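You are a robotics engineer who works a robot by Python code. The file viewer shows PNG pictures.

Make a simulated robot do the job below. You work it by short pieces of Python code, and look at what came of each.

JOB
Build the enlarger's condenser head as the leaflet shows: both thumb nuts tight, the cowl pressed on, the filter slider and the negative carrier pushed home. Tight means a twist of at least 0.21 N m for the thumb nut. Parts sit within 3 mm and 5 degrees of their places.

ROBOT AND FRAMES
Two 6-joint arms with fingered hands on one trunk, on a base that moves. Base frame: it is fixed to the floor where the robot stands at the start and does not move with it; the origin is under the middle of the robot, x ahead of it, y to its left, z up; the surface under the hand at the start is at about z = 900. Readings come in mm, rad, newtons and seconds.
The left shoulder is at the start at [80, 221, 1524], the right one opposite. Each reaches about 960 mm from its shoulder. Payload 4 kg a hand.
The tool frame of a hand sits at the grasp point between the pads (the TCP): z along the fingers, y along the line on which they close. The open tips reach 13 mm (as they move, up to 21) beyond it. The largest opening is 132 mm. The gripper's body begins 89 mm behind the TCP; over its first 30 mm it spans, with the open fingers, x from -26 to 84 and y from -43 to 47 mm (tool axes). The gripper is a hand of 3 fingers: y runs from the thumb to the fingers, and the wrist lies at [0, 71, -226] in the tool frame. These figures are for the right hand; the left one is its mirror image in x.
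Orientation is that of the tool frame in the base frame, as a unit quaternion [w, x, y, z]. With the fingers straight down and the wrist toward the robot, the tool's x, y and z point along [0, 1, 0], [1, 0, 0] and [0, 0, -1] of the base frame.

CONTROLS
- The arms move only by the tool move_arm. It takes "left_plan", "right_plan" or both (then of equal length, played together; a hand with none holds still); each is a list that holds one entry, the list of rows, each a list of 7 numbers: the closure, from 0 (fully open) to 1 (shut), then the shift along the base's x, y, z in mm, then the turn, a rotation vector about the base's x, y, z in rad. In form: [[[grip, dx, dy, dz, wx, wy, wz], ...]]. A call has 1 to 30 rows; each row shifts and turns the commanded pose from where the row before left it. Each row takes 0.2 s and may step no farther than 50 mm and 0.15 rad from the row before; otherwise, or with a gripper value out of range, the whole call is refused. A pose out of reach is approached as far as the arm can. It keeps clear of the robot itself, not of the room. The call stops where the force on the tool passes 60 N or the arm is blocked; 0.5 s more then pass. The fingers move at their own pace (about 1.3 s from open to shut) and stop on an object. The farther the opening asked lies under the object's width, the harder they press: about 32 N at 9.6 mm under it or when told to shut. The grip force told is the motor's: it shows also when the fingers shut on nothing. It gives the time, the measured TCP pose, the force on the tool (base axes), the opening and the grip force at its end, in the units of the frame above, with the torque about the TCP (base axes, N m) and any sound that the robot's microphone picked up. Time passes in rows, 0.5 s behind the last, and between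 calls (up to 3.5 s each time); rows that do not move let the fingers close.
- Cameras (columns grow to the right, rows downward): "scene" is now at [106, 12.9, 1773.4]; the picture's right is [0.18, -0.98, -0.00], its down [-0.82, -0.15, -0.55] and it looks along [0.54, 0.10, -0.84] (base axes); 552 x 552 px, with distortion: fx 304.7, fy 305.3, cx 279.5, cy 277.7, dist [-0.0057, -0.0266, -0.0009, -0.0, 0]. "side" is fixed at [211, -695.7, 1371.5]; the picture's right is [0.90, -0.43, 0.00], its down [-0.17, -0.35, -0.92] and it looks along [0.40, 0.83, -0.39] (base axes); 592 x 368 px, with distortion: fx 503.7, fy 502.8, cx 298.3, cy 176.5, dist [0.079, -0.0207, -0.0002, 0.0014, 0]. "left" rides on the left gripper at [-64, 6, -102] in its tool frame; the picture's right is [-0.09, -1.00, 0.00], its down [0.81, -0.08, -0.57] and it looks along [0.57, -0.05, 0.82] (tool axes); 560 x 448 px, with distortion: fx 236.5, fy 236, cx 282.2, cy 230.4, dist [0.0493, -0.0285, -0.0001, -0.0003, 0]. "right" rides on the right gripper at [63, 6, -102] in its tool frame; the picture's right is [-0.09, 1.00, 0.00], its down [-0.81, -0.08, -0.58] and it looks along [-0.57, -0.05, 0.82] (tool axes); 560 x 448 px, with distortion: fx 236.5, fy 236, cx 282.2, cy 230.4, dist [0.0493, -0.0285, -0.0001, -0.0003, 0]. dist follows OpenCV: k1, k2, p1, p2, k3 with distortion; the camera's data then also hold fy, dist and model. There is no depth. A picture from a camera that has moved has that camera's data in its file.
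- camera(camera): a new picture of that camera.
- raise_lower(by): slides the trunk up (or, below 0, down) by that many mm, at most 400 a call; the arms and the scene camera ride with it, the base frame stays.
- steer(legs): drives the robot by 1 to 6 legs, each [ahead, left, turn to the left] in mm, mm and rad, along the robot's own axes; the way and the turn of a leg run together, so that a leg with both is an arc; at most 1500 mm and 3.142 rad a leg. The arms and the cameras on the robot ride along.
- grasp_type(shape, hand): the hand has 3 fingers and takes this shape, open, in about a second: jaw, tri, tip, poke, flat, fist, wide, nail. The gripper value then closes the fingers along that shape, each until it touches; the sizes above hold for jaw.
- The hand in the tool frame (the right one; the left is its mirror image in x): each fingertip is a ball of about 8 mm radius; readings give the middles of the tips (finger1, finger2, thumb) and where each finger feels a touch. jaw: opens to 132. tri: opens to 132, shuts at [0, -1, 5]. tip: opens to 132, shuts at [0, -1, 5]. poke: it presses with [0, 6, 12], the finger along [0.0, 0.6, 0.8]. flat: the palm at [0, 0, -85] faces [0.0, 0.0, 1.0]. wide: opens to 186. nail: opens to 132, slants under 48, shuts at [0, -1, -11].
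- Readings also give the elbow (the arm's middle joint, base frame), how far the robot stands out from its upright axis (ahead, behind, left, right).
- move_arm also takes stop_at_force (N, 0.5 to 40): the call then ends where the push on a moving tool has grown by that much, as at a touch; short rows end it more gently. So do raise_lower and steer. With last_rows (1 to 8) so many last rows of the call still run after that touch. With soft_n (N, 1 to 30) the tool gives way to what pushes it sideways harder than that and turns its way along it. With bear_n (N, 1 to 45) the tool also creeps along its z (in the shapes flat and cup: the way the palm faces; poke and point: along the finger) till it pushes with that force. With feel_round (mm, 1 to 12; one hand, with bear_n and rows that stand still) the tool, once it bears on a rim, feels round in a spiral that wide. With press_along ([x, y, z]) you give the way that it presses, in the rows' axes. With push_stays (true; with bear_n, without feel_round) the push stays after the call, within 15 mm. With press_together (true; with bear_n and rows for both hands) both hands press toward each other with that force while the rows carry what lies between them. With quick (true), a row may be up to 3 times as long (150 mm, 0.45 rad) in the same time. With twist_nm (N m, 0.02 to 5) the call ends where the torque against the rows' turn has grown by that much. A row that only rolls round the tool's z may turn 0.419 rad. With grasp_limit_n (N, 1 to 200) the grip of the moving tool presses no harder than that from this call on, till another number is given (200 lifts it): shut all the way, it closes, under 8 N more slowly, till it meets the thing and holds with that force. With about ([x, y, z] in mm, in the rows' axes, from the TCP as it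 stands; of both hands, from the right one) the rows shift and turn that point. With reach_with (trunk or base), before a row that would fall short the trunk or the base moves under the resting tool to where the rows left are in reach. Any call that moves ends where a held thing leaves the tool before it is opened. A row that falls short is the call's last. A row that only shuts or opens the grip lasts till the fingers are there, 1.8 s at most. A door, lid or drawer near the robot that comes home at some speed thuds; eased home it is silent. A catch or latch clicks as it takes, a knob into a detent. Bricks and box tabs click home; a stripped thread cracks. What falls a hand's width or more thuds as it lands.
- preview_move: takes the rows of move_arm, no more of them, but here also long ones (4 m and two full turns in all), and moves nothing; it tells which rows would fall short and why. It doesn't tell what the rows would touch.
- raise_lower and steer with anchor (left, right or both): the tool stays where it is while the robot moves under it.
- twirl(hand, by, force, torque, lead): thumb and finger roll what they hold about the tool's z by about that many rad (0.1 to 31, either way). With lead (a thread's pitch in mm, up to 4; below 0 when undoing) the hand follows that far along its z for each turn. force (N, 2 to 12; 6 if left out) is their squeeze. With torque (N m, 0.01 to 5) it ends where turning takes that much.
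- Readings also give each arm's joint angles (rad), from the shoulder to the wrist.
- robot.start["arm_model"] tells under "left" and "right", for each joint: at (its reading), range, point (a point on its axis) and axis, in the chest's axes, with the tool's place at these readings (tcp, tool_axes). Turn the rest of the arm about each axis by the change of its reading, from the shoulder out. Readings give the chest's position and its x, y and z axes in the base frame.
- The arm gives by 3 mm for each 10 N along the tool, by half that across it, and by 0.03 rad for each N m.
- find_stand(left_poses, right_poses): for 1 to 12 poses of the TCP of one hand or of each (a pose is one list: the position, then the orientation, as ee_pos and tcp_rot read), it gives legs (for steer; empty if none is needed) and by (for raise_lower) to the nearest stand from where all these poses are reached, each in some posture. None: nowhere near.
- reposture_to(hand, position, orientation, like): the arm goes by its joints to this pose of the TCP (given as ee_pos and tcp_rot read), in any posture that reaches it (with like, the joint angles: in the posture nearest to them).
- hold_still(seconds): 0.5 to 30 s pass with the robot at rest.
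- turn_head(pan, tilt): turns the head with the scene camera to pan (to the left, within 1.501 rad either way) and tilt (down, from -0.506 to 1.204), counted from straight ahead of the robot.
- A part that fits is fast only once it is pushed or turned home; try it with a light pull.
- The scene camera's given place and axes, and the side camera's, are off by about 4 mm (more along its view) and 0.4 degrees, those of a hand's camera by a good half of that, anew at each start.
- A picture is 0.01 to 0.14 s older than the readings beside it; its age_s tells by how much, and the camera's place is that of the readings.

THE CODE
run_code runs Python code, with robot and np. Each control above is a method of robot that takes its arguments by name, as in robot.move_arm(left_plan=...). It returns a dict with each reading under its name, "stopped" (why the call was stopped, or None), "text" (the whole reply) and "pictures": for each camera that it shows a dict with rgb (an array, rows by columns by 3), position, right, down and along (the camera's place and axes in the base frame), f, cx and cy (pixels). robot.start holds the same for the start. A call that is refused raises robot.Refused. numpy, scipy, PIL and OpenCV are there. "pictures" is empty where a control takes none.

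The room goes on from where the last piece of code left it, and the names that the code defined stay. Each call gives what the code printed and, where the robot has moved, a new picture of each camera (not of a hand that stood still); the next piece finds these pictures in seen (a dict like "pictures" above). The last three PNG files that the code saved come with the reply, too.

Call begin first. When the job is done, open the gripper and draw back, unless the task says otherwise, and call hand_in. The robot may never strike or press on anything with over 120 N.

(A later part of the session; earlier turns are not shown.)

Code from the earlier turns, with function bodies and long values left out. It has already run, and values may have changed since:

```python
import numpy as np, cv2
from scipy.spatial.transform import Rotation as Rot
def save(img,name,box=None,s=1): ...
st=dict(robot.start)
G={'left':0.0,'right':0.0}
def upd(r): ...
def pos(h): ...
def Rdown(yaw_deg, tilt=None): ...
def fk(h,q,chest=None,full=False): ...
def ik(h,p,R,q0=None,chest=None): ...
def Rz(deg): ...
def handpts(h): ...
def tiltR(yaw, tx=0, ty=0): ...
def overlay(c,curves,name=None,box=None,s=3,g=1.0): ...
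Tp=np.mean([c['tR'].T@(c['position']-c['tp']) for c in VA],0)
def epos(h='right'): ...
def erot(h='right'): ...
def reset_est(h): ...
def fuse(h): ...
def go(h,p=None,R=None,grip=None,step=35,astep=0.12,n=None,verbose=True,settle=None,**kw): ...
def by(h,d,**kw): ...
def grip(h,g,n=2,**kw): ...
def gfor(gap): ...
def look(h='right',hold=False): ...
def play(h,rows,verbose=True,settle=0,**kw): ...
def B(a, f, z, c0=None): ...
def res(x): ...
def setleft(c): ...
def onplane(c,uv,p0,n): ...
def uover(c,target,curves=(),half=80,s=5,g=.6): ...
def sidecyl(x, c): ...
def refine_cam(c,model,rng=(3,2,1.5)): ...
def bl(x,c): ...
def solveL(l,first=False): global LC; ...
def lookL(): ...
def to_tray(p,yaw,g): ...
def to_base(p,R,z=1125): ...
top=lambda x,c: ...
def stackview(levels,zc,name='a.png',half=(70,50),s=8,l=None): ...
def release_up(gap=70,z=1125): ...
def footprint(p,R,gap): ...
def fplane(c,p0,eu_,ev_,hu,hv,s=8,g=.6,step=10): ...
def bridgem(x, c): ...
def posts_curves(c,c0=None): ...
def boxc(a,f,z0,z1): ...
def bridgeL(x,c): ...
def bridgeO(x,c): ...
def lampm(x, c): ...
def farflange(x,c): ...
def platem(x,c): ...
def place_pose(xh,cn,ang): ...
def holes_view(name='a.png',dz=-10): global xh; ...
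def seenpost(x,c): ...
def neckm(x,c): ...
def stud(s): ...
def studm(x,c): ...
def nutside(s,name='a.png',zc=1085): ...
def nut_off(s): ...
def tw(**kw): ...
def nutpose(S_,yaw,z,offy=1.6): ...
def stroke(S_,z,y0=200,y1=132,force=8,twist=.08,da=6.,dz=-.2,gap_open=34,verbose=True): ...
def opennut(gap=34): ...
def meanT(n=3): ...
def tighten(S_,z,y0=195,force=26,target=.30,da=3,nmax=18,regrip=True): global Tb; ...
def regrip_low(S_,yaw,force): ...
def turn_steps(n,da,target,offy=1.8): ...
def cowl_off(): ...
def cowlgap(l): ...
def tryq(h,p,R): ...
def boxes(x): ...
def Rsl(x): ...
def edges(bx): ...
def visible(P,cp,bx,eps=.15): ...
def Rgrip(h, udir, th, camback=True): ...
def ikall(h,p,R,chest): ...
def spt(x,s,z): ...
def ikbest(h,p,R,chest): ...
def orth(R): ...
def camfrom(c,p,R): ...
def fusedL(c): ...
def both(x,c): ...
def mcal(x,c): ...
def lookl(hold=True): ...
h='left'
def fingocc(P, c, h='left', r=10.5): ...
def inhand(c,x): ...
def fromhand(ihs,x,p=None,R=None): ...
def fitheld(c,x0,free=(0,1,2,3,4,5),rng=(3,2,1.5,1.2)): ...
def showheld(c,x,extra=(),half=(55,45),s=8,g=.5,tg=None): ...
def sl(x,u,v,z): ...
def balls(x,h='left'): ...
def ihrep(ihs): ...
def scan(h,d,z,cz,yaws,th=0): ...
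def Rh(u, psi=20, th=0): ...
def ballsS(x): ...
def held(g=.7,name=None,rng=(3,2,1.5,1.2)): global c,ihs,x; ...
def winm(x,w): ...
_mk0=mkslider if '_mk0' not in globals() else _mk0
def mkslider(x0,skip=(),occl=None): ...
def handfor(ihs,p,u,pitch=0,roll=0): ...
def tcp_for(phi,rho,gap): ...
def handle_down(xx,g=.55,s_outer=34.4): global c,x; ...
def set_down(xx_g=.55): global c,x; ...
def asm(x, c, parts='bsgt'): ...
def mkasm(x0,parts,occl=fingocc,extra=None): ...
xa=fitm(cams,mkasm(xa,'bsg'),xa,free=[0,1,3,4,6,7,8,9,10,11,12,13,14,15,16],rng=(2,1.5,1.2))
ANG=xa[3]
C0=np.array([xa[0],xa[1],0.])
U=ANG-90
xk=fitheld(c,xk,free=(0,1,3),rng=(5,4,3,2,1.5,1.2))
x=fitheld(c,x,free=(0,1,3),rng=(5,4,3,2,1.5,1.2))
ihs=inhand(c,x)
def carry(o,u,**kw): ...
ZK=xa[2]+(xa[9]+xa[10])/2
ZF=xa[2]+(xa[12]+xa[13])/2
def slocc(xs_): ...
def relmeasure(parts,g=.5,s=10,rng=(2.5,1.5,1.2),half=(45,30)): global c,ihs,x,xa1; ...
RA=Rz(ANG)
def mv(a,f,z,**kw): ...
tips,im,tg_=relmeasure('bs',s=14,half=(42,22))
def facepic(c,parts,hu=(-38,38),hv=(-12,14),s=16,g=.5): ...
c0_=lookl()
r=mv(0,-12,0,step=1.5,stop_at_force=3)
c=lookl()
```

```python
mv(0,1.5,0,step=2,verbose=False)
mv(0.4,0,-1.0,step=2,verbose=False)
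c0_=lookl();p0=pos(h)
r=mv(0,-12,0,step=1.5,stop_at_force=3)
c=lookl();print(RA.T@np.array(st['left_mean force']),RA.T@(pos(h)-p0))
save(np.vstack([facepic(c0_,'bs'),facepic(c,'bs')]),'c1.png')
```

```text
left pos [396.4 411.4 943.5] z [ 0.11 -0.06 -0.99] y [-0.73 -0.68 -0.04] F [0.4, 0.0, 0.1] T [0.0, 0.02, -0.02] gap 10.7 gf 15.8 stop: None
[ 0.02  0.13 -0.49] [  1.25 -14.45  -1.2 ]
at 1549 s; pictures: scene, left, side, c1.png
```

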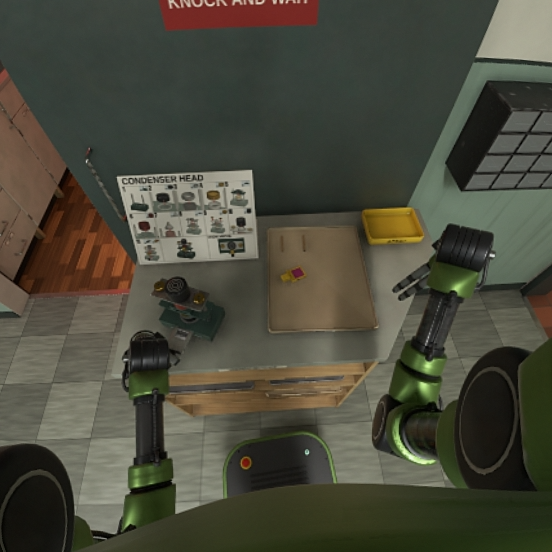

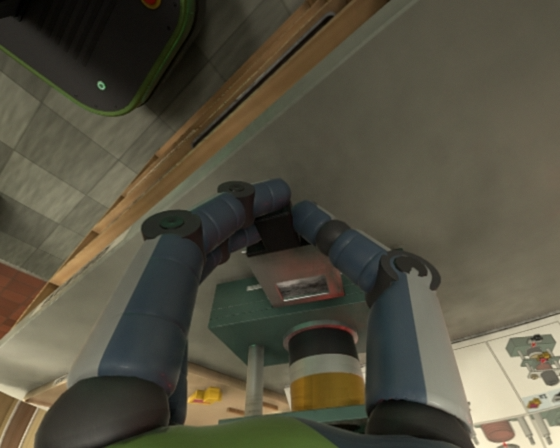

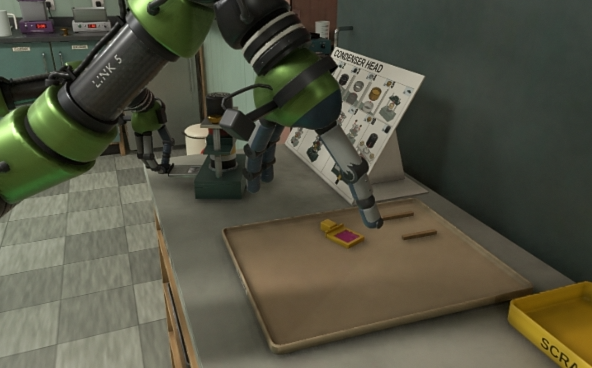

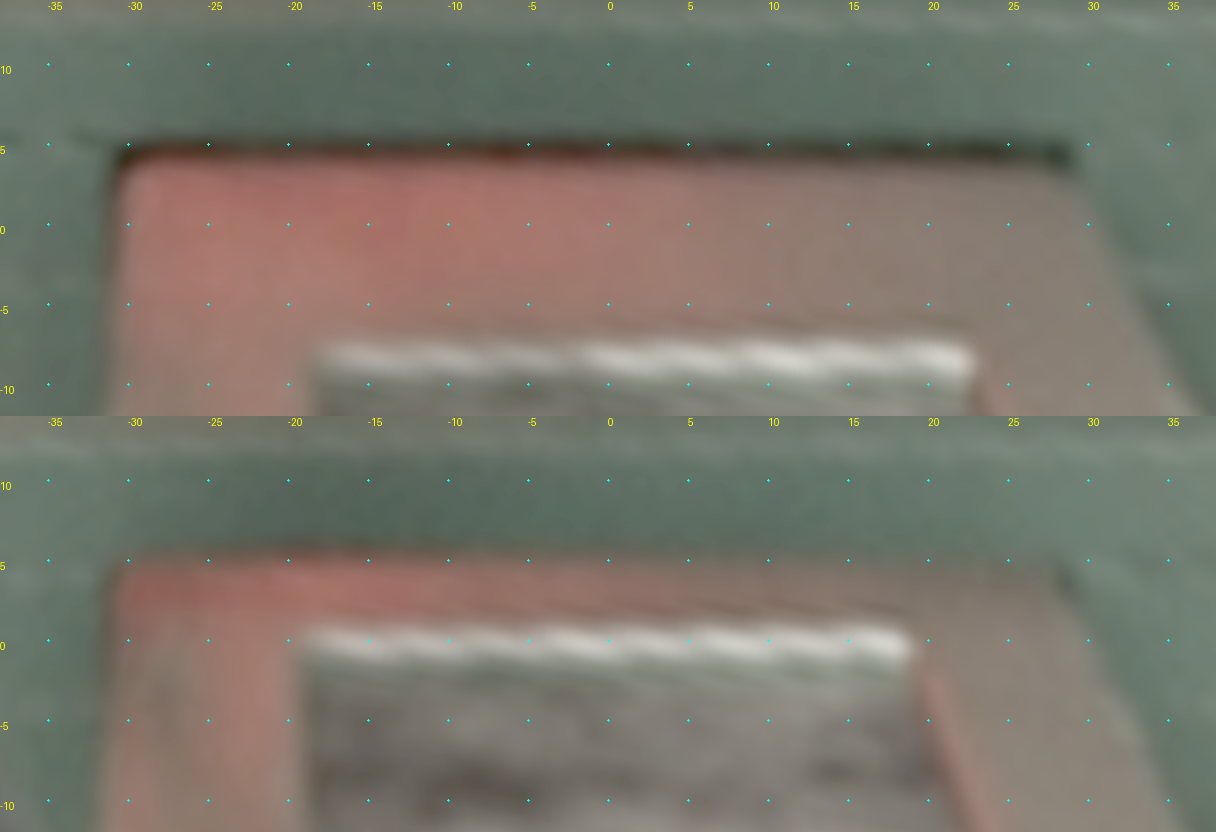

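```python
def depthK():
    y=fromhand(ihs,x);return ((y[:3]-C0)@RA)
for k in range(5):
    o=depthK();stp=min(14,o[1]-50-6)
    if stp<2: break
    r=mv(0,-stp,0,step=2,stop_at_force=3.5,verbose=False)
    r2=upd(robot.hold_still(seconds=.5));F=RA.T@np.array(r2['left_mean force'])
    print('origin (a,f,z)',depthK(),'F',F,r['stopped'],r.get('heard'))
    if r['stopped']: break
    d=np.array([np.clip(F[0]*.25,-.6,.6),0,np.clip((F[2]+.4)*.35,-.6,.6)])
    if np.abs(d).max()>.3: mv(*d,verbose=False,settle=0)
c=lookl()
save(uover(c,B(0,55,938),[],half=(60,40),s=8,g=.5),'c1.png')
```

```text
origin (a,f,z) [  1.75 108.08 931.69] F [-0.23  0.53 -0.85] None None
origin (a,f,z) [  1.76  93.83 931.84] F [ 0.1  -0.09 -0.45] None None
origin (a,f,z) [  1.45  79.76 931.79] F [-0.17  0.09  0.16] None None
origin (a,f,z) [  1.6   65.97 931.8 ] F [-0.13  0.64  1.29] None None
origin (a,f,z) [  1.59  56.1  932.36] F [-0.04  0.36  0.27] None None
at 1562 s; pictures: scene, left, side, c1.png
```

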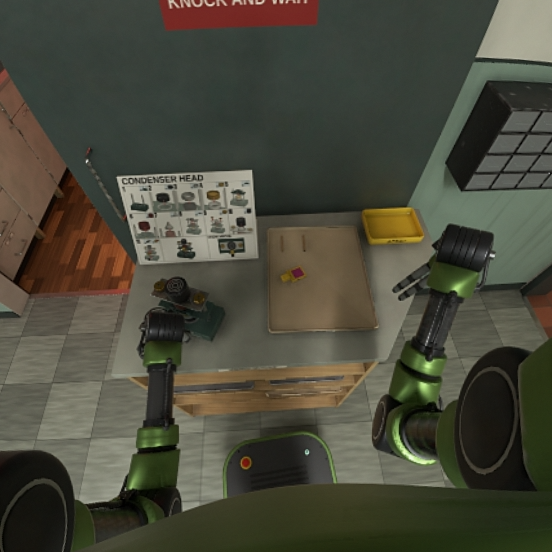

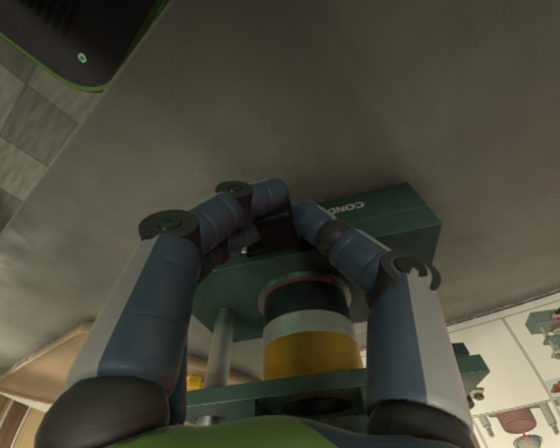

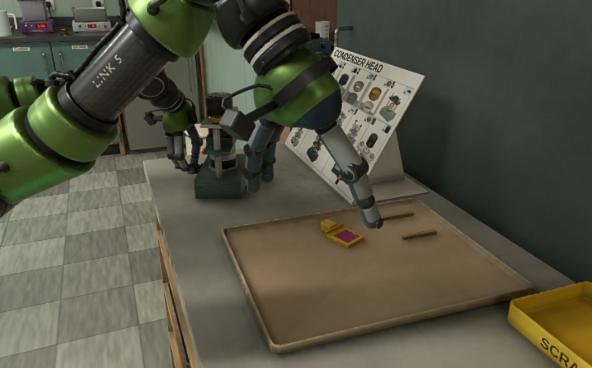

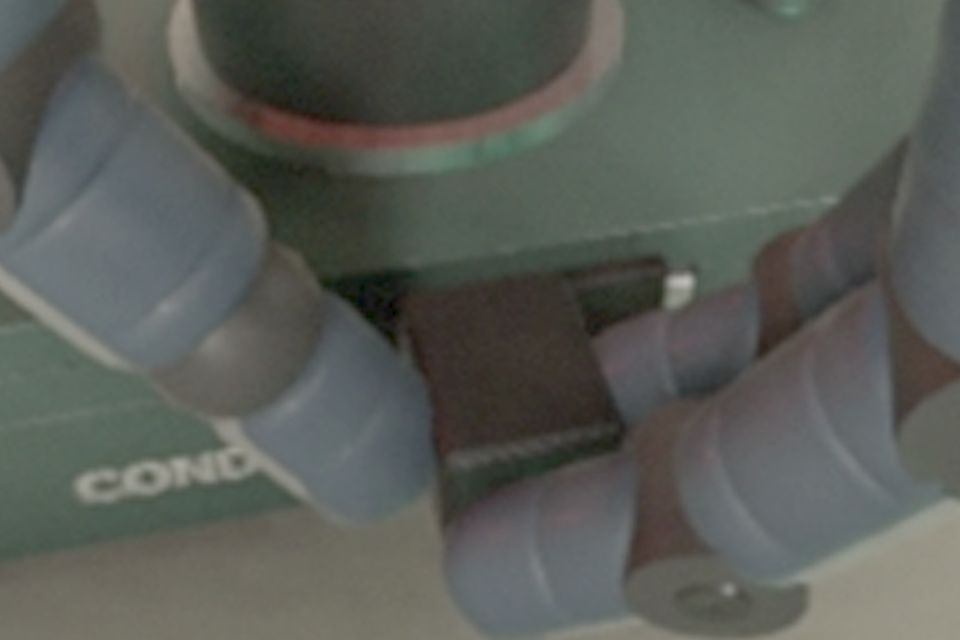

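```python
r=mv(0,-8,0,step=.8,stop_at_force=4.5)
r2=upd(robot.hold_still(seconds=.5));F=RA.T@np.array(r2['left_mean force'])
print('origin (a,f,z)',depthK(),'F',F,r['stopped'],r.get('heard'),r2.get('heard'))
c=lookl()
save(uover(c,B(0,55,938),[],half=(60,40),s=8,g=.5),'c1.png')
```

```text
left pos [456.9 381.  945.1] z [ 0.11 -0.05 -0.99] y [-0.73 -0.68 -0.04] F [-1.6, 1.7, -1.2] T [-0.05, 0.04, -0.01] gap 10.6 gf 15.8 stop: stopped in row 8 (left hand): the force on the tool changed by as much as was asked; the commanded pose now lies on the row's line, as far along as the tool got
origin (a,f,z) [  2.2   52.51 932.42] F [ 0.05  2.33 -0.27] stopped in row 8 (left hand): the force on the tool changed by as much as was asked; the commanded pose now lies on the row's line, as far along as the tool got None None
at 1565 s; pictures: scene, side, c1.png
```

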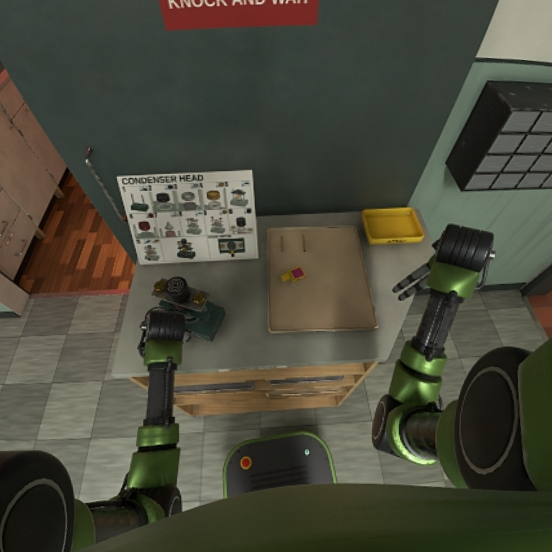

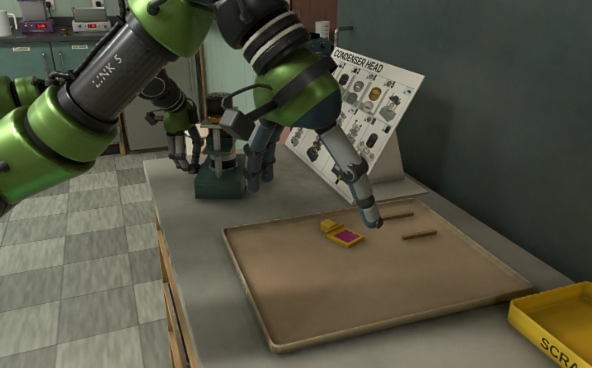

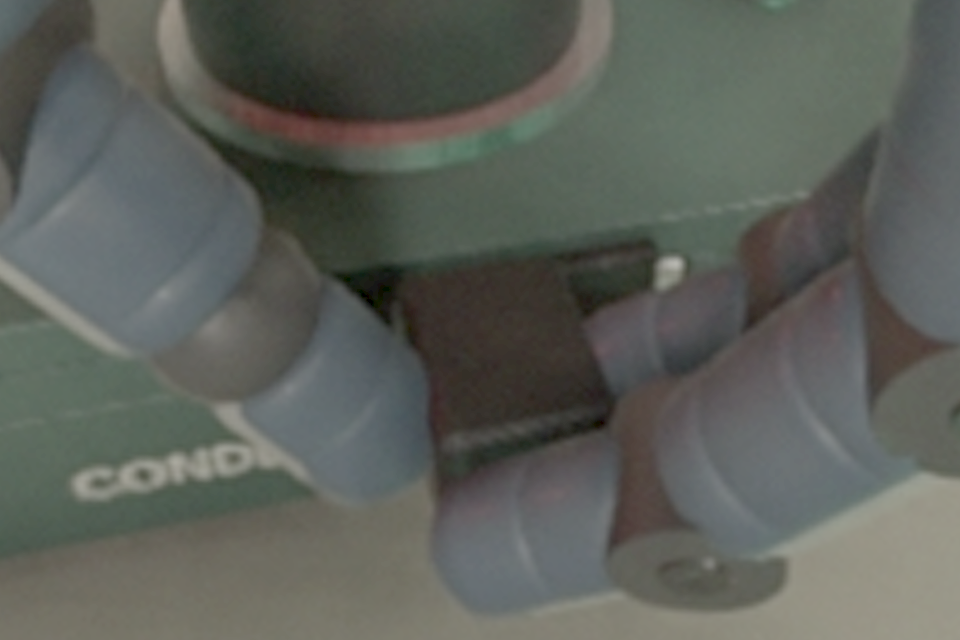

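```python
def pushsteps(n,stp=.6,fmax=9):
    for k in range(n):
        r=play(h,[[G[h]]+list(map(float,RA@np.array([0,-stp,0])))+[0,0,0]],settle=3,verbose=False)
        F=RA.T@np.array(r['left_mean force']);print(k,((pos(h)-C0)@RA).round(1),F.round(1),r.get('heard'))
        if r.get('heard') or F[1]>fmax: break
    return r
cb=c
r=pushsteps(7,fmax=8)
c=lookl()
save(np.hstack([overlay(cc,[],box=(170,160,450,330),s=3.2,g=.5) for cc in(cb,c)]),'c1.png')
```

```text
0 [  4.5  76.1 945.2] [ 0.1  2.5 -1.1] None
1 [  4.3  75.9 945. ] [1.3 3.9 0.3] None
2 [  4.6  75.8 945.1] [-0.2  5.6 -0. ] None
3 [  4.5  75.9 945.1] [ 0.   6.4 -0.4] None
4 [  4.6  75.7 944.7] [0.3 8.6 1.3] None
at 1570 s; pictures: scene, side, c1.png
```

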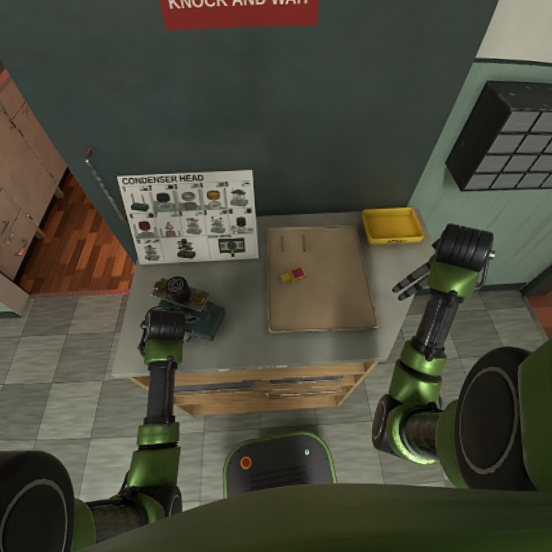

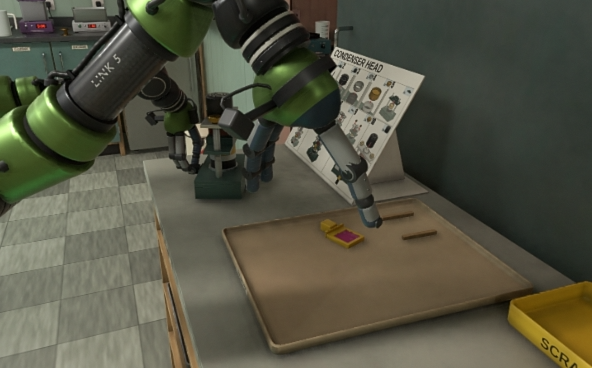

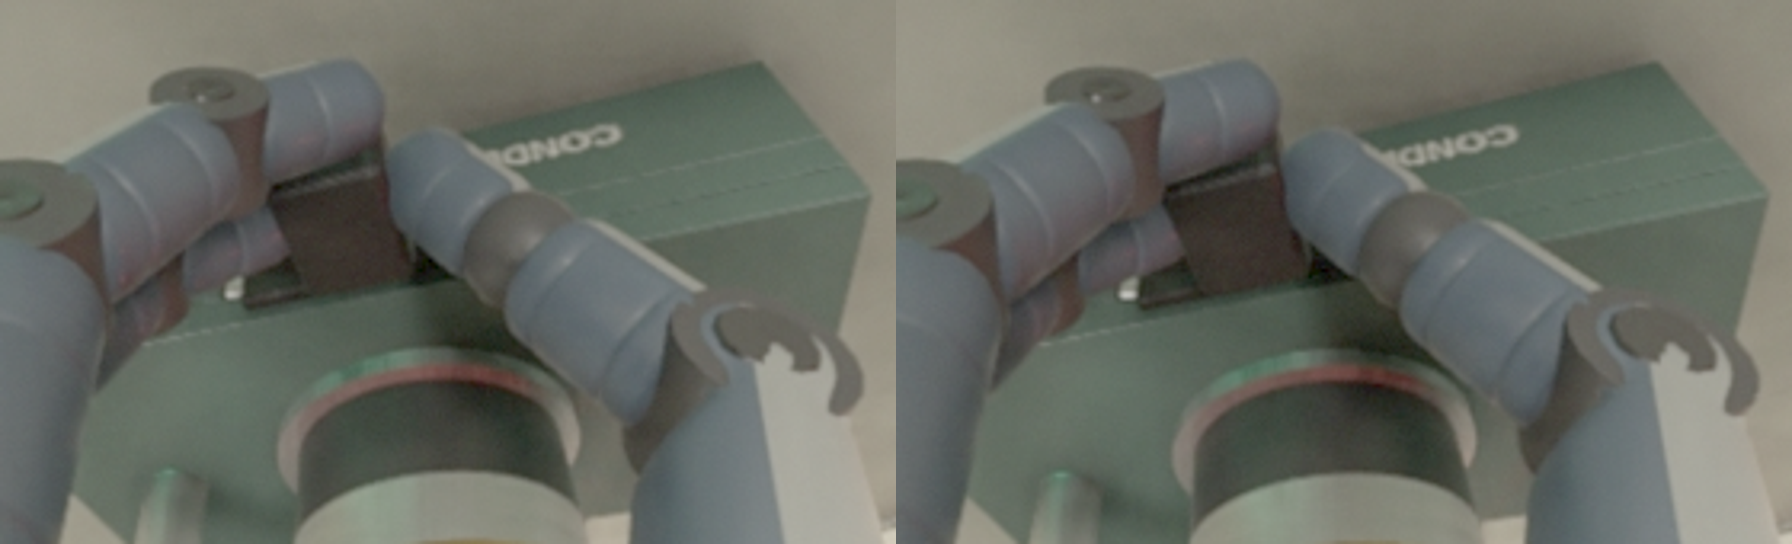

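```python
play(h,[[G[h]]+list(map(float,RA@np.array([0,1.0,0])))+[0,0,0]]*3,settle=2);reset_est(h)
grip(h,gfor(24),n=3,verbose=False);grip(h,gfor(32),n=3)
r=mv(0,4,28,step=4,stop_at_force=3)
r=mv(0,25,0,step=8,verbose=False)
plans=[(B(15,115,985),Rh(U,45,5)),(B(45,100,975),Rdown(U-90-62))]
q=np.array(st['left_joint angles'])
for p,R in plans:
    q,e,m=ik(h,np.array(p,float),R,q);H=p+handpts(h)@R.T;print(q,round(e,4),round(m,2),H[:,2].min(),((H-C0)@RA).round(0).tolist())
c=lookl();c['tips']=st['left_fingertips'];CW=[c]
save(uover(c,B(0,55,938),[],half=(50,35),s=10,g=.45),'c1.png')
```

```text
left pos [456.9 380.9 944.8] z [ 0.11 -0.06 -0.99] y [-0.73 -0.68 -0.04] F [-2.83, 1.5, 0.74] T [0.0, 0.02, -0.02] gap 10.7 gf 16.1 stop: None
left pos [456.  380.9 943.7] z [ 0.11 -0.06 -0.99] y [-0.73 -0.68 -0.04] F [0.18, -0.11, 0.12] T [-0.03, 0.01, -0.02] gap 30.6 gf 0.1 stop: None
left pos [452.3 382.4 972.3] z [ 0.11 -0.05 -0.99] y [-0.73 -0.68 -0.05] F [-0.6, -0.9, -0.3] T [0.04, 0.03, 0.02] gap 30.6 gf 0.1 stop: None
[ 0.1  -0.24  0.    2.05 -0.12 -1.06 -2.89] 0.0 0.11 965.763370419753 [[-57.0, 158.0, 968.0], [-29.0, 186.0, 966.0], [74.0, 55.0, 977.0], [60.0, 196.0, 1068.0], [89.0, 168.0, 1071.0], [74.0, 185.0, 1104.0], [15.0, 114.0, 972.0]]
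[ 0.05 -0.15  0.    1.93 -0.16 -1.07 -3.  ] 0.2042 0.0 962.0 [[-11.0, 163.0, 962.0], [24.0, 182.0, 962.0], [84.0, 26.0, 962.0], [110.0, 157.0, 1065.0], [129.0, 122.0, 1065.0], [119.0, 139.0, 1100.0], [45.0, 100.0, 962.0]]
at 1578 s; pictures: scene, left, side, c1.png
```

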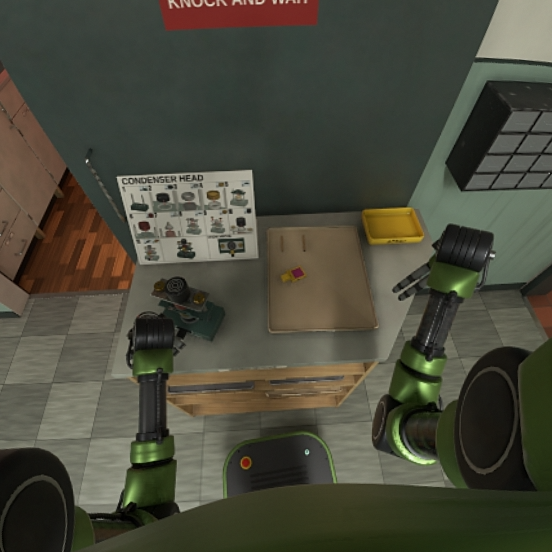

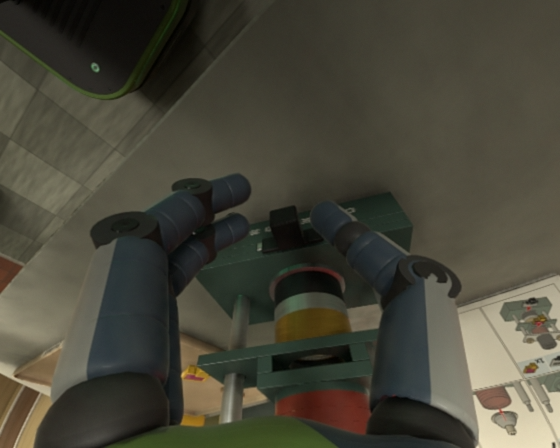

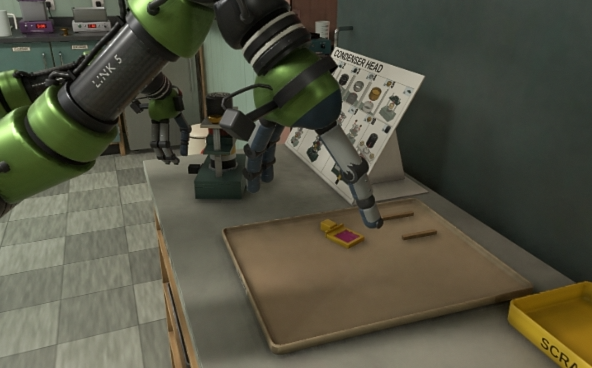

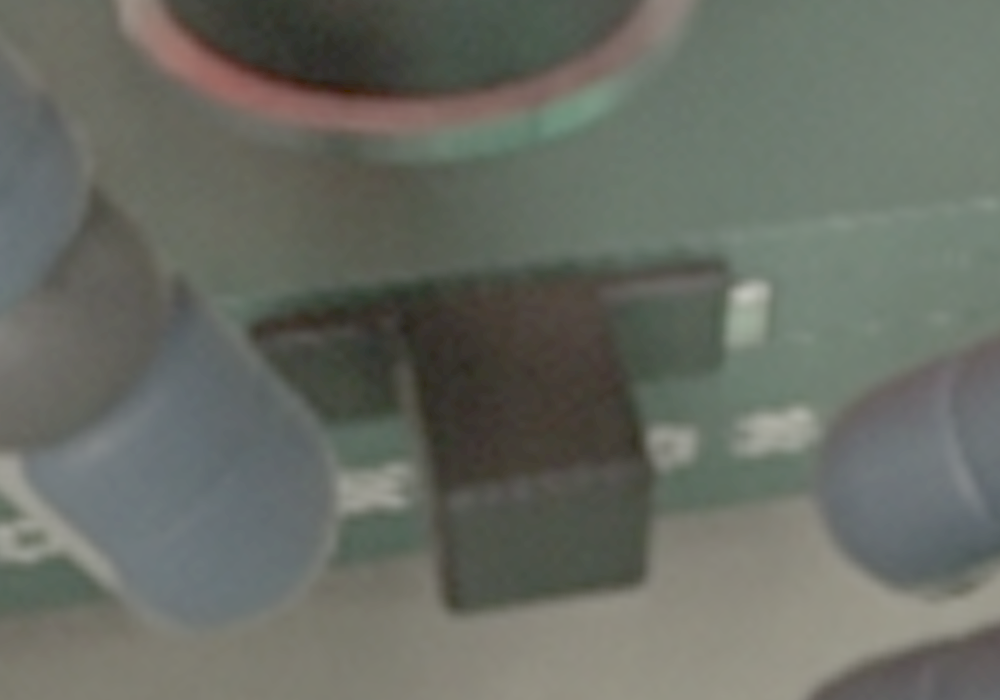

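```python
go(h,B(90,130,1010),Rh(U,10,10),step=20)
pR=B(-128,58,985);RR=tiltR(ANG+90,0,-18)
print(tryq('right',pR,RR),((pR+handpts('right')@RR.T-C0)@RA).round(0).tolist(),((pR+RR@Tp-C0)@RA))
go('right',[470,-50,1100],tiltR(135,0,-15),step=30,verbose=False,settle=0)
go('right',B(-200,58,1020),RR,step=25,verbose=False,settle=0)
go('right',pR,RR,step=15)
cr=look(hold=True);print((cr['position']-C0)@RA)
xh=xk.copy();xh[:6]=[*B(0,50,ZK-4),U,0,0]
save(np.hstack([uover(cr,B(0,55,938),[],half=(40,40),s=10,g=.45),uover(cr,B(0,55,938),[(np.vstack(_mk0(xh)(xh,cr)[-14:]),'red'),(np.vstack(asm(xa,cr,'b')),'cyan')],half=(40,40),s=10,g=.45)]),'c1.png')
```

```text
left pos [ 446.9  481.6 1009.3] z [ 0.15 -0.08 -0.98] y [-0.6  -0.8  -0.03] F [-0.02, 0.49, -0.16] T [-0.01, 0.03, -0.02] gap 30.6 gf 0.1 stop: None
(array([-0.85,  0.05,  0.  ,  1.74, -0.62, -1.35, -1.71]), np.float64(0.0), np.float64(0.66)) [[-143.0, 140.0, 966.0], [-105.0, 140.0, 979.0], [-124.0, -26.0, 973.0], [-236.0, 78.0, 1045.0], [-236.0, 38.0, 1045.0], [-247.0, 58.0, 1078.0], [-124.0, 58.0, 973.0]] [-218.87   64.21 1062.55]
right pos [412.9 253.3 984.7] z [ 0.13  0.28 -0.95] y [-0.9   0.45  0.  ] F [-0.05, 0.54, -0.23] T [-0.03, 0.03, 0.02] gap 130.9 gf 0.1 stop: None
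[-227.98   63.77 1069.07]
at 1587 s; pictures: scene, right, left, side, c1.png
```

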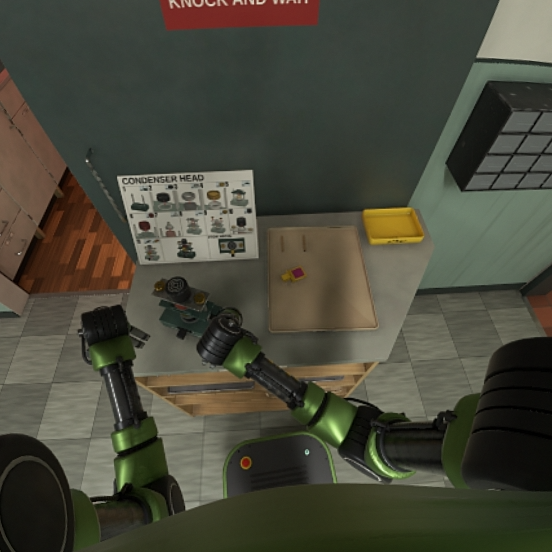

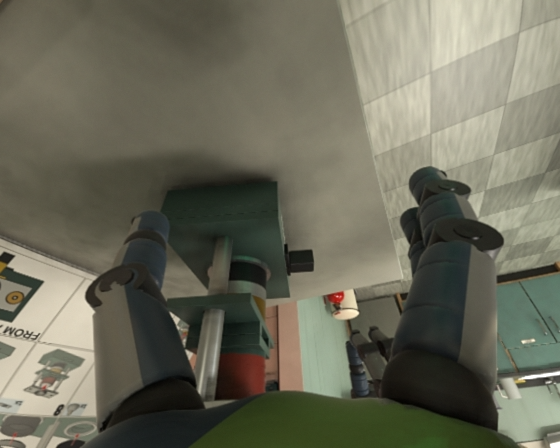

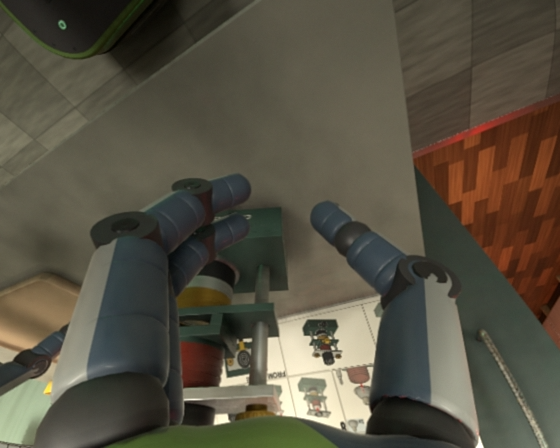

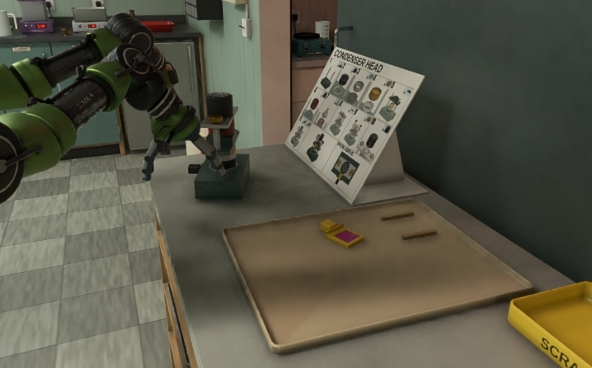

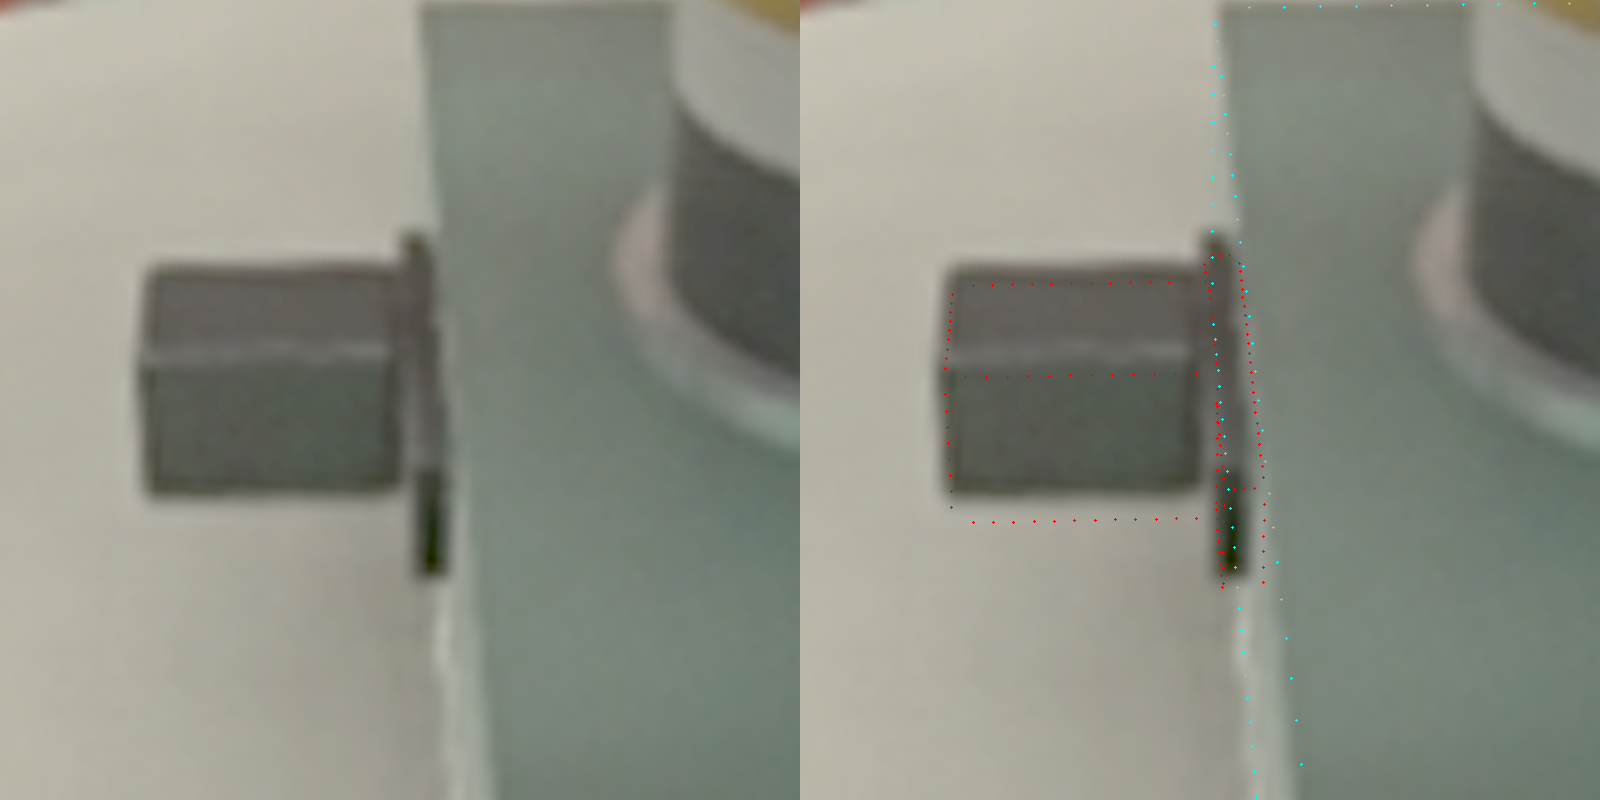

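```python
def armsegs(hh,q):
    P,R_,pts=fk(hh,q,full=True);s=1 if hh=='right' else -1
    S=[(pts[3],pts[4],65),(pts[4],pts[5],55),(pts[5],pts[6],55),(pts[6],P+R_@[0,15,-130],45),(P+R_@[0,0,-110],P+R_@[s*70,5,-105],28),(P+R_@[0,0,-100],P,30)]
    return S
def segd(a,b,c_,d):
    t=np.linspace(0,1,12)[:,None];A=a+(b-a)*t;C=c_+(d-c_)*t
    return np.linalg.norm(A[:,None]-C[None],axis=-1).min()
def armgap(ql,qr): return min(segd(a,b,c_,d)-r1-r2 for a,b,r1 in armsegs('left',ql) for c_,d,r2 in armsegs('right',qr))
ch=np.array(st['chest position'])
L={'C7':(B(2,75,945),Rh(U,20,7)),'C25':(B(2,78,945),Rh(U,20,25)),'F7':(B(2,56,1024),Rh(U,20,7)),'F30':(B(2,62,1020),Rh(U,20,30))}
QL={k:ikbest('left',*v,ch) for k,v in L.items()}
for nm,p,R in [('cowl%d_%d'%(y,t),C0+[0,0,1127],tiltR(y,0,t)) for y in(150,180,205) for t in(0,-20)]+[('back%d_%d_%d'%(y,t,z),B(0,fz,z),Rot.from_rotvec(RA[:,0]*np.radians(t)).as_matrix()@Rdown(y)) for y in(153,200,243) for t in(15,30) for fz,z in((-66,930),(-45,1020))]:
    b=ikbest('right',p,R,ch)
    print(nm,R[:,2].round(2),'-' if b is None else (round(b[1],2),b[0][6].round(2),{k:int(armgap(v[0],b[0])) for k,v in QL.items()}))
```

```text
cowl150_0 [ 0.  0. -1.] (np.float64(0.3), np.float64(-1.94), {'C7': 22, 'C25': 77, 'F7': -31, 'F30': 39})
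cowl150_-20 [ 0.17  0.3  -0.94] (np.float64(0.47), np.float64(-1.8), {'C7': 22, 'C25': 77, 'F7': -22, 'F30': 47})
cowl180_0 [ 0.  0. -1.] (np.float64(0.53), np.float64(-2.4), {'C7': 22, 'C25': 77, 'F7': -22, 'F30': 47})
cowl180_-20 [ 0.    0.34 -0.94] (np.float64(0.68), np.float64(-2.32), {'C7': 22, 'C25': 77, 'F7': 5, 'F30': 47})
cowl205_0 [ 0.  0. -1.] (np.float64(0.18), np.float64(-2.83), {'C7': 22, 'C25': 77, 'F7': -7, 'F30': 47})
cowl205_-20 [-0.14  0.31 -0.94] (np.float64(0.21), np.float64(-2.8), {'C7': 22, 'C25': 77, 'F7': 6, 'F30': 47})
back153_15_930 [-0.23  0.11 -0.97] -
back153_15_1020 [-0.23  0.11 -0.97] (np.float64(0.64), np.float64(-1.93), {'C7': 43, 'C25': 83, 'F7': -4, 'F30': 47})
back153_30_930 [-0.45  0.22 -0.87] -
back153_30_1020 [-0.45  0.22 -0.87] -
back200_15_930 [-0.23  0.11 -0.97] (np.float64(0.14), np.float64(-2.86), {'C7': 63, 'C25': 84, 'F7': 46, 'F30': 81})
back200_15_1020 [-0.23  0.11 -0.97] (np.float64(0.2), np.float64(-2.8), {'C7': 62, 'C25': 83, 'F7': 28, 'F30': 47})
back200_30_930 [-0.45  0.22 -0.87] -
back200_30_1020 [-0.45  0.22 -0.87] (np.float64(0.11), np.float64(-2.89), {'C7': 68, 'C25': 83, 'F7': 41, 'F30': 47})
back243_15_930 [-0.23  0.11 -0.97] -
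back243_15_1020 [-0.23  0.11 -0.97] (np.float64(0.45), np.float64(2.55), {'C7': 68, 'C25': 83, 'F7': 41, 'F30': 47})
back243_30_930 [-0.45  0.22 -0.87] -
back243_30_1020 [-0.45  0.22 -0.87] (np.float64(0.43), np.float64(2.41), {'C7': 68, 'C25': 83, 'F7': 41, 'F30': 47})
at 1587 s; pictures: none, as the robot has not moved
```

```python
def steady_on():
    go('right',B(-190,40,1060),tiltR(160,0,-12),grip=1.0,step=20,verbose=False,settle=0,grasp_limit_n=15)
    go('right',B(-150,10,1170),tiltR(175,0,-5),step=25,verbose=False,settle=0)
    go('right',C0+[2,0,1160],Rdown(180),step=25)
    r=by('right',[0,0,-40],step=2.5,stop_at_force=4)
    assert r['stopped'] and 1120<pos('right')[2]<1134
    r=play('right',[[1.0,0,0,0,0,0,0]]*14,bear_n=25,push_stays=True)
    print(r.get('right_touch'),r.get('heard'))
steady_on()
```

```text
right pos [ 525.3  343.3 1159.2] z [-0. -0. -1.] y [-1.  0.  0.] F [0.26, 0.34, -0.37] T [0.02, -0.02, 0.0] gap 0.1 gf 15.1 stop: None
right pos [ 524.3  344.2 1125.8] z [-0. -0. -1.] y [-1.  0.  0.] F [-0.4, -0.7, 0.2] T [-0.03, 0.0, 0.02] gap 0.1 gf 15.5 stop: stopped in row 16 (right hand): the force on the tool changed by as much as was asked; the commanded pose now lies on the row's line, as far along as the tool got
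  ! right_still pressing with: 25
right pos [ 523.2  344.3 1123.8] z [ 0.01  0.   -1.  ] y [-1.    0.   -0.01] F [-4.36, -3.06, 21.31] T [0.01, 0.13, 0.05] gap 0.1 gf 14.9 stop: None
[None, [-8.5, 0.1, 9.8], None] None
at 1600 s; pictures: scene, right, side
```

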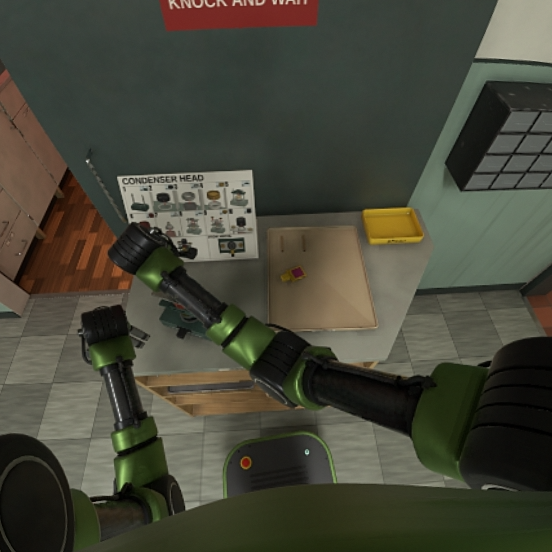

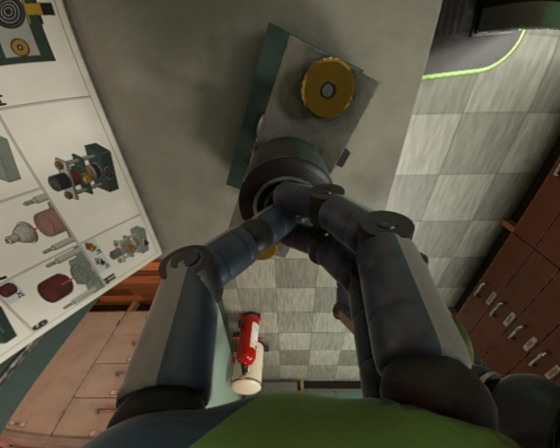

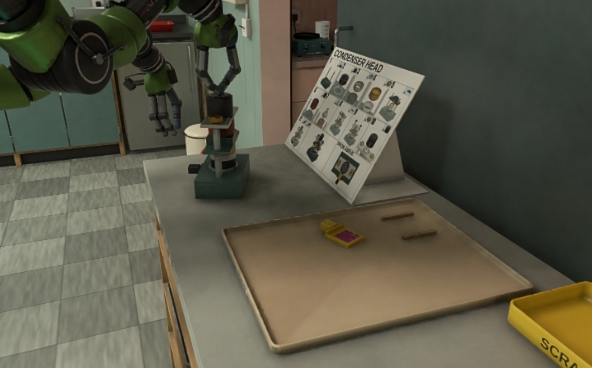

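```python
Rp=Rgrip(h,U,25)
go(h,B(50,135,975),Rp,grip=1.0,step=20,grasp_limit_n=15,verbose=False)
go(h,B(9,116,938.3),Rp,step=12);grip(h,1.0,n=3,verbose=False)
T=np.array(st['left_fingertips'])@erot(h).T+epos(h);print(((T-C0)@RA).round(1))
tip=((T-C0)@RA)[1]
mv(0.5-tip[0],0,938.6-tip[2],verbose=False)
c0_=lookl()
r=mv(0,-22,0,step=1.5,stop_at_force=3)
print(r.get('left_touch'),((np.array(st['left_fingertips'])@erot(h).T+epos(h)-C0)@RA).round(1),st['right_ft_force'])
cb=lookl()
save(np.hstack([uover(cc,B(0,70,938),[],half=(50,35),s=8,g=.45) for cc in(c0_,cb)]),'c1.png')
```

```text
! right_still pressing with: 25
  ! right_still pressing with: 25
left pos [423.5 404.  938.6] z [ 0.38 -0.18 -0.91] y [-0.45 -0.9  -0.01] F [0.19, -0.09, -0.38] T [0.01, 0.0, 0.0] gap 0.1 gf 14.9 stop: None
  ! right_still pressing with: 25
[[  8.9 125.6 929.8]
 [  8.2 103.6 940.3]
 [ 14.  115.3 936.8]]
  ! right_still pressing with: 25
  ! right_still pressing with: 25
left pos [431.7 388.9 935.7] z [ 0.38 -0.18 -0.91] y [-0.45 -0.89 -0.01] F [-1.4, 0.4, -0.5] T [0.03, 0.02, 0.01] gap 0.1 gf 15.3 stop: stopped in row 13 (left hand): the force on the tool changed by as much as was asked; the commanded pose now lies on the row's line, as far along as the tool got
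None [[ -0.3 111.7 927.1]
 [ -1.1  89.6 937.5]
 [  4.8 101.3 934.1]] [-3.9, -3.7, 25.5]
at 1609 s; pictures: scene, left, side, c1.png
```

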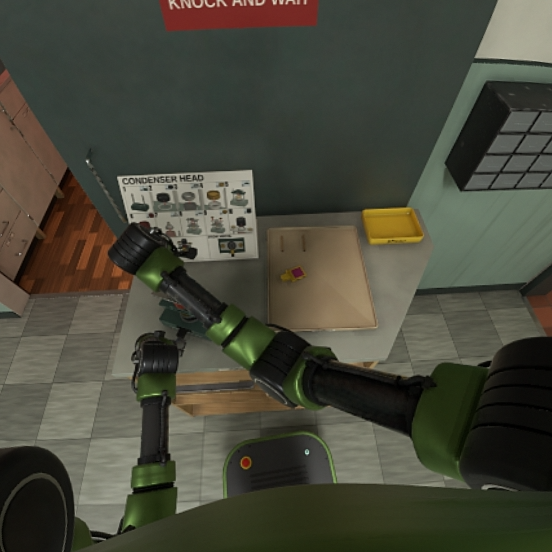

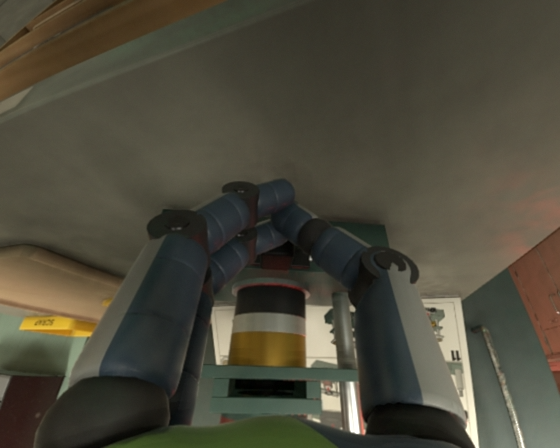

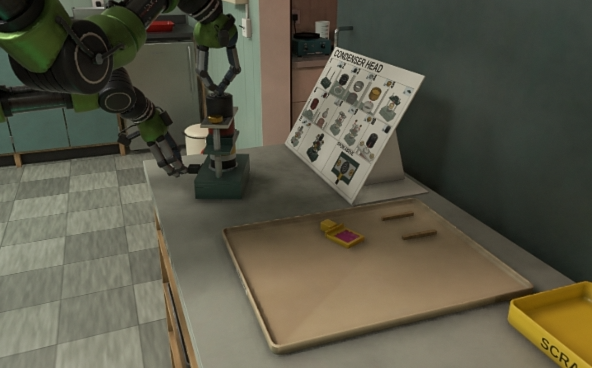

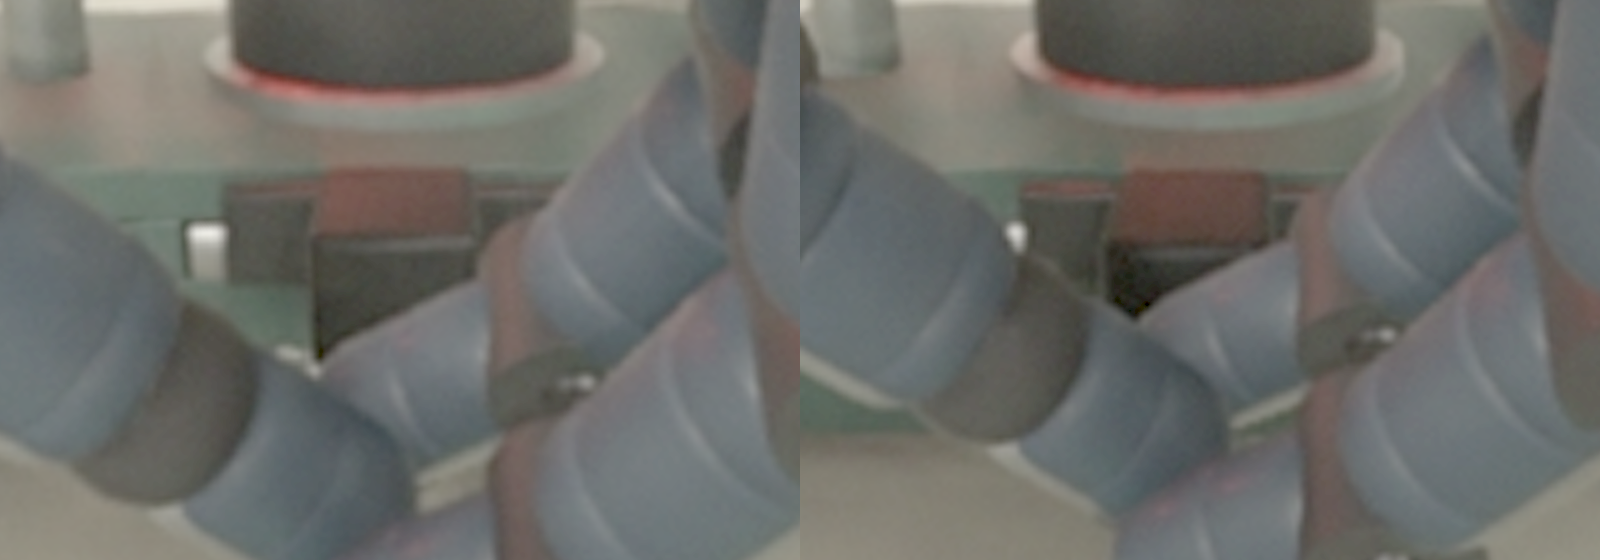

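```python
robot.start.setdefault('right_still pressing with',None)
mv(0,1.5,1.5,verbose=False)
r=pushsteps(16,stp=.8,fmax=18)
print(r.get('left_touch'),st['right_ft_force'])
c=lookl()
save(np.hstack([uover(cc,B(0,70,938),[],half=(50,35),s=8,g=.45) for cc in(cb,c)]),'c1.png')
```

```text
0 [  2.6 102.9 938.3] [-0.1 -0.4  0.1] None
1 [  1.7 101.9 938.2] [0.1 1.8 0. ] None
2 [  1.8 101.8 938.3] [ 0.1  3.  -0.8] None
3 [  1.9 101.8 938.3] [-0.5  4.7 -0.4] None
4 [  1.4 101.6 938.1] [ 0.1  7.1 -0.8] None
5 [  1.4 101.6 938.1] [ 0.   7.4 -0.9] None
6 [  0.2 101.2 936.8] [-0.3  9.9 -0.5] None
7 [  0.2 101.2 936.8] [-0.2  9.9 -0.8] None
8 [ -0.  100.2 936.1] [ 0.1 12.5 -0.5] None
9 [  0.2 100.2 936.2] [-0.5 14.2 -1. ] None
10 [ -0.1 100.1 936.1] [-0.3 16.1 -1.4] None
11 [ -0.1 100.1 936.1] [ 0.3 17.5 -1.2] None
12 [ -0.2 100.  935.9] [ 0.  19.1 -1.2] None
[None, [12.9, -2.6, 9.6], None] [-0.8, -5.5, 24.0]
at 1622 s; pictures: scene, side, c1.png
```

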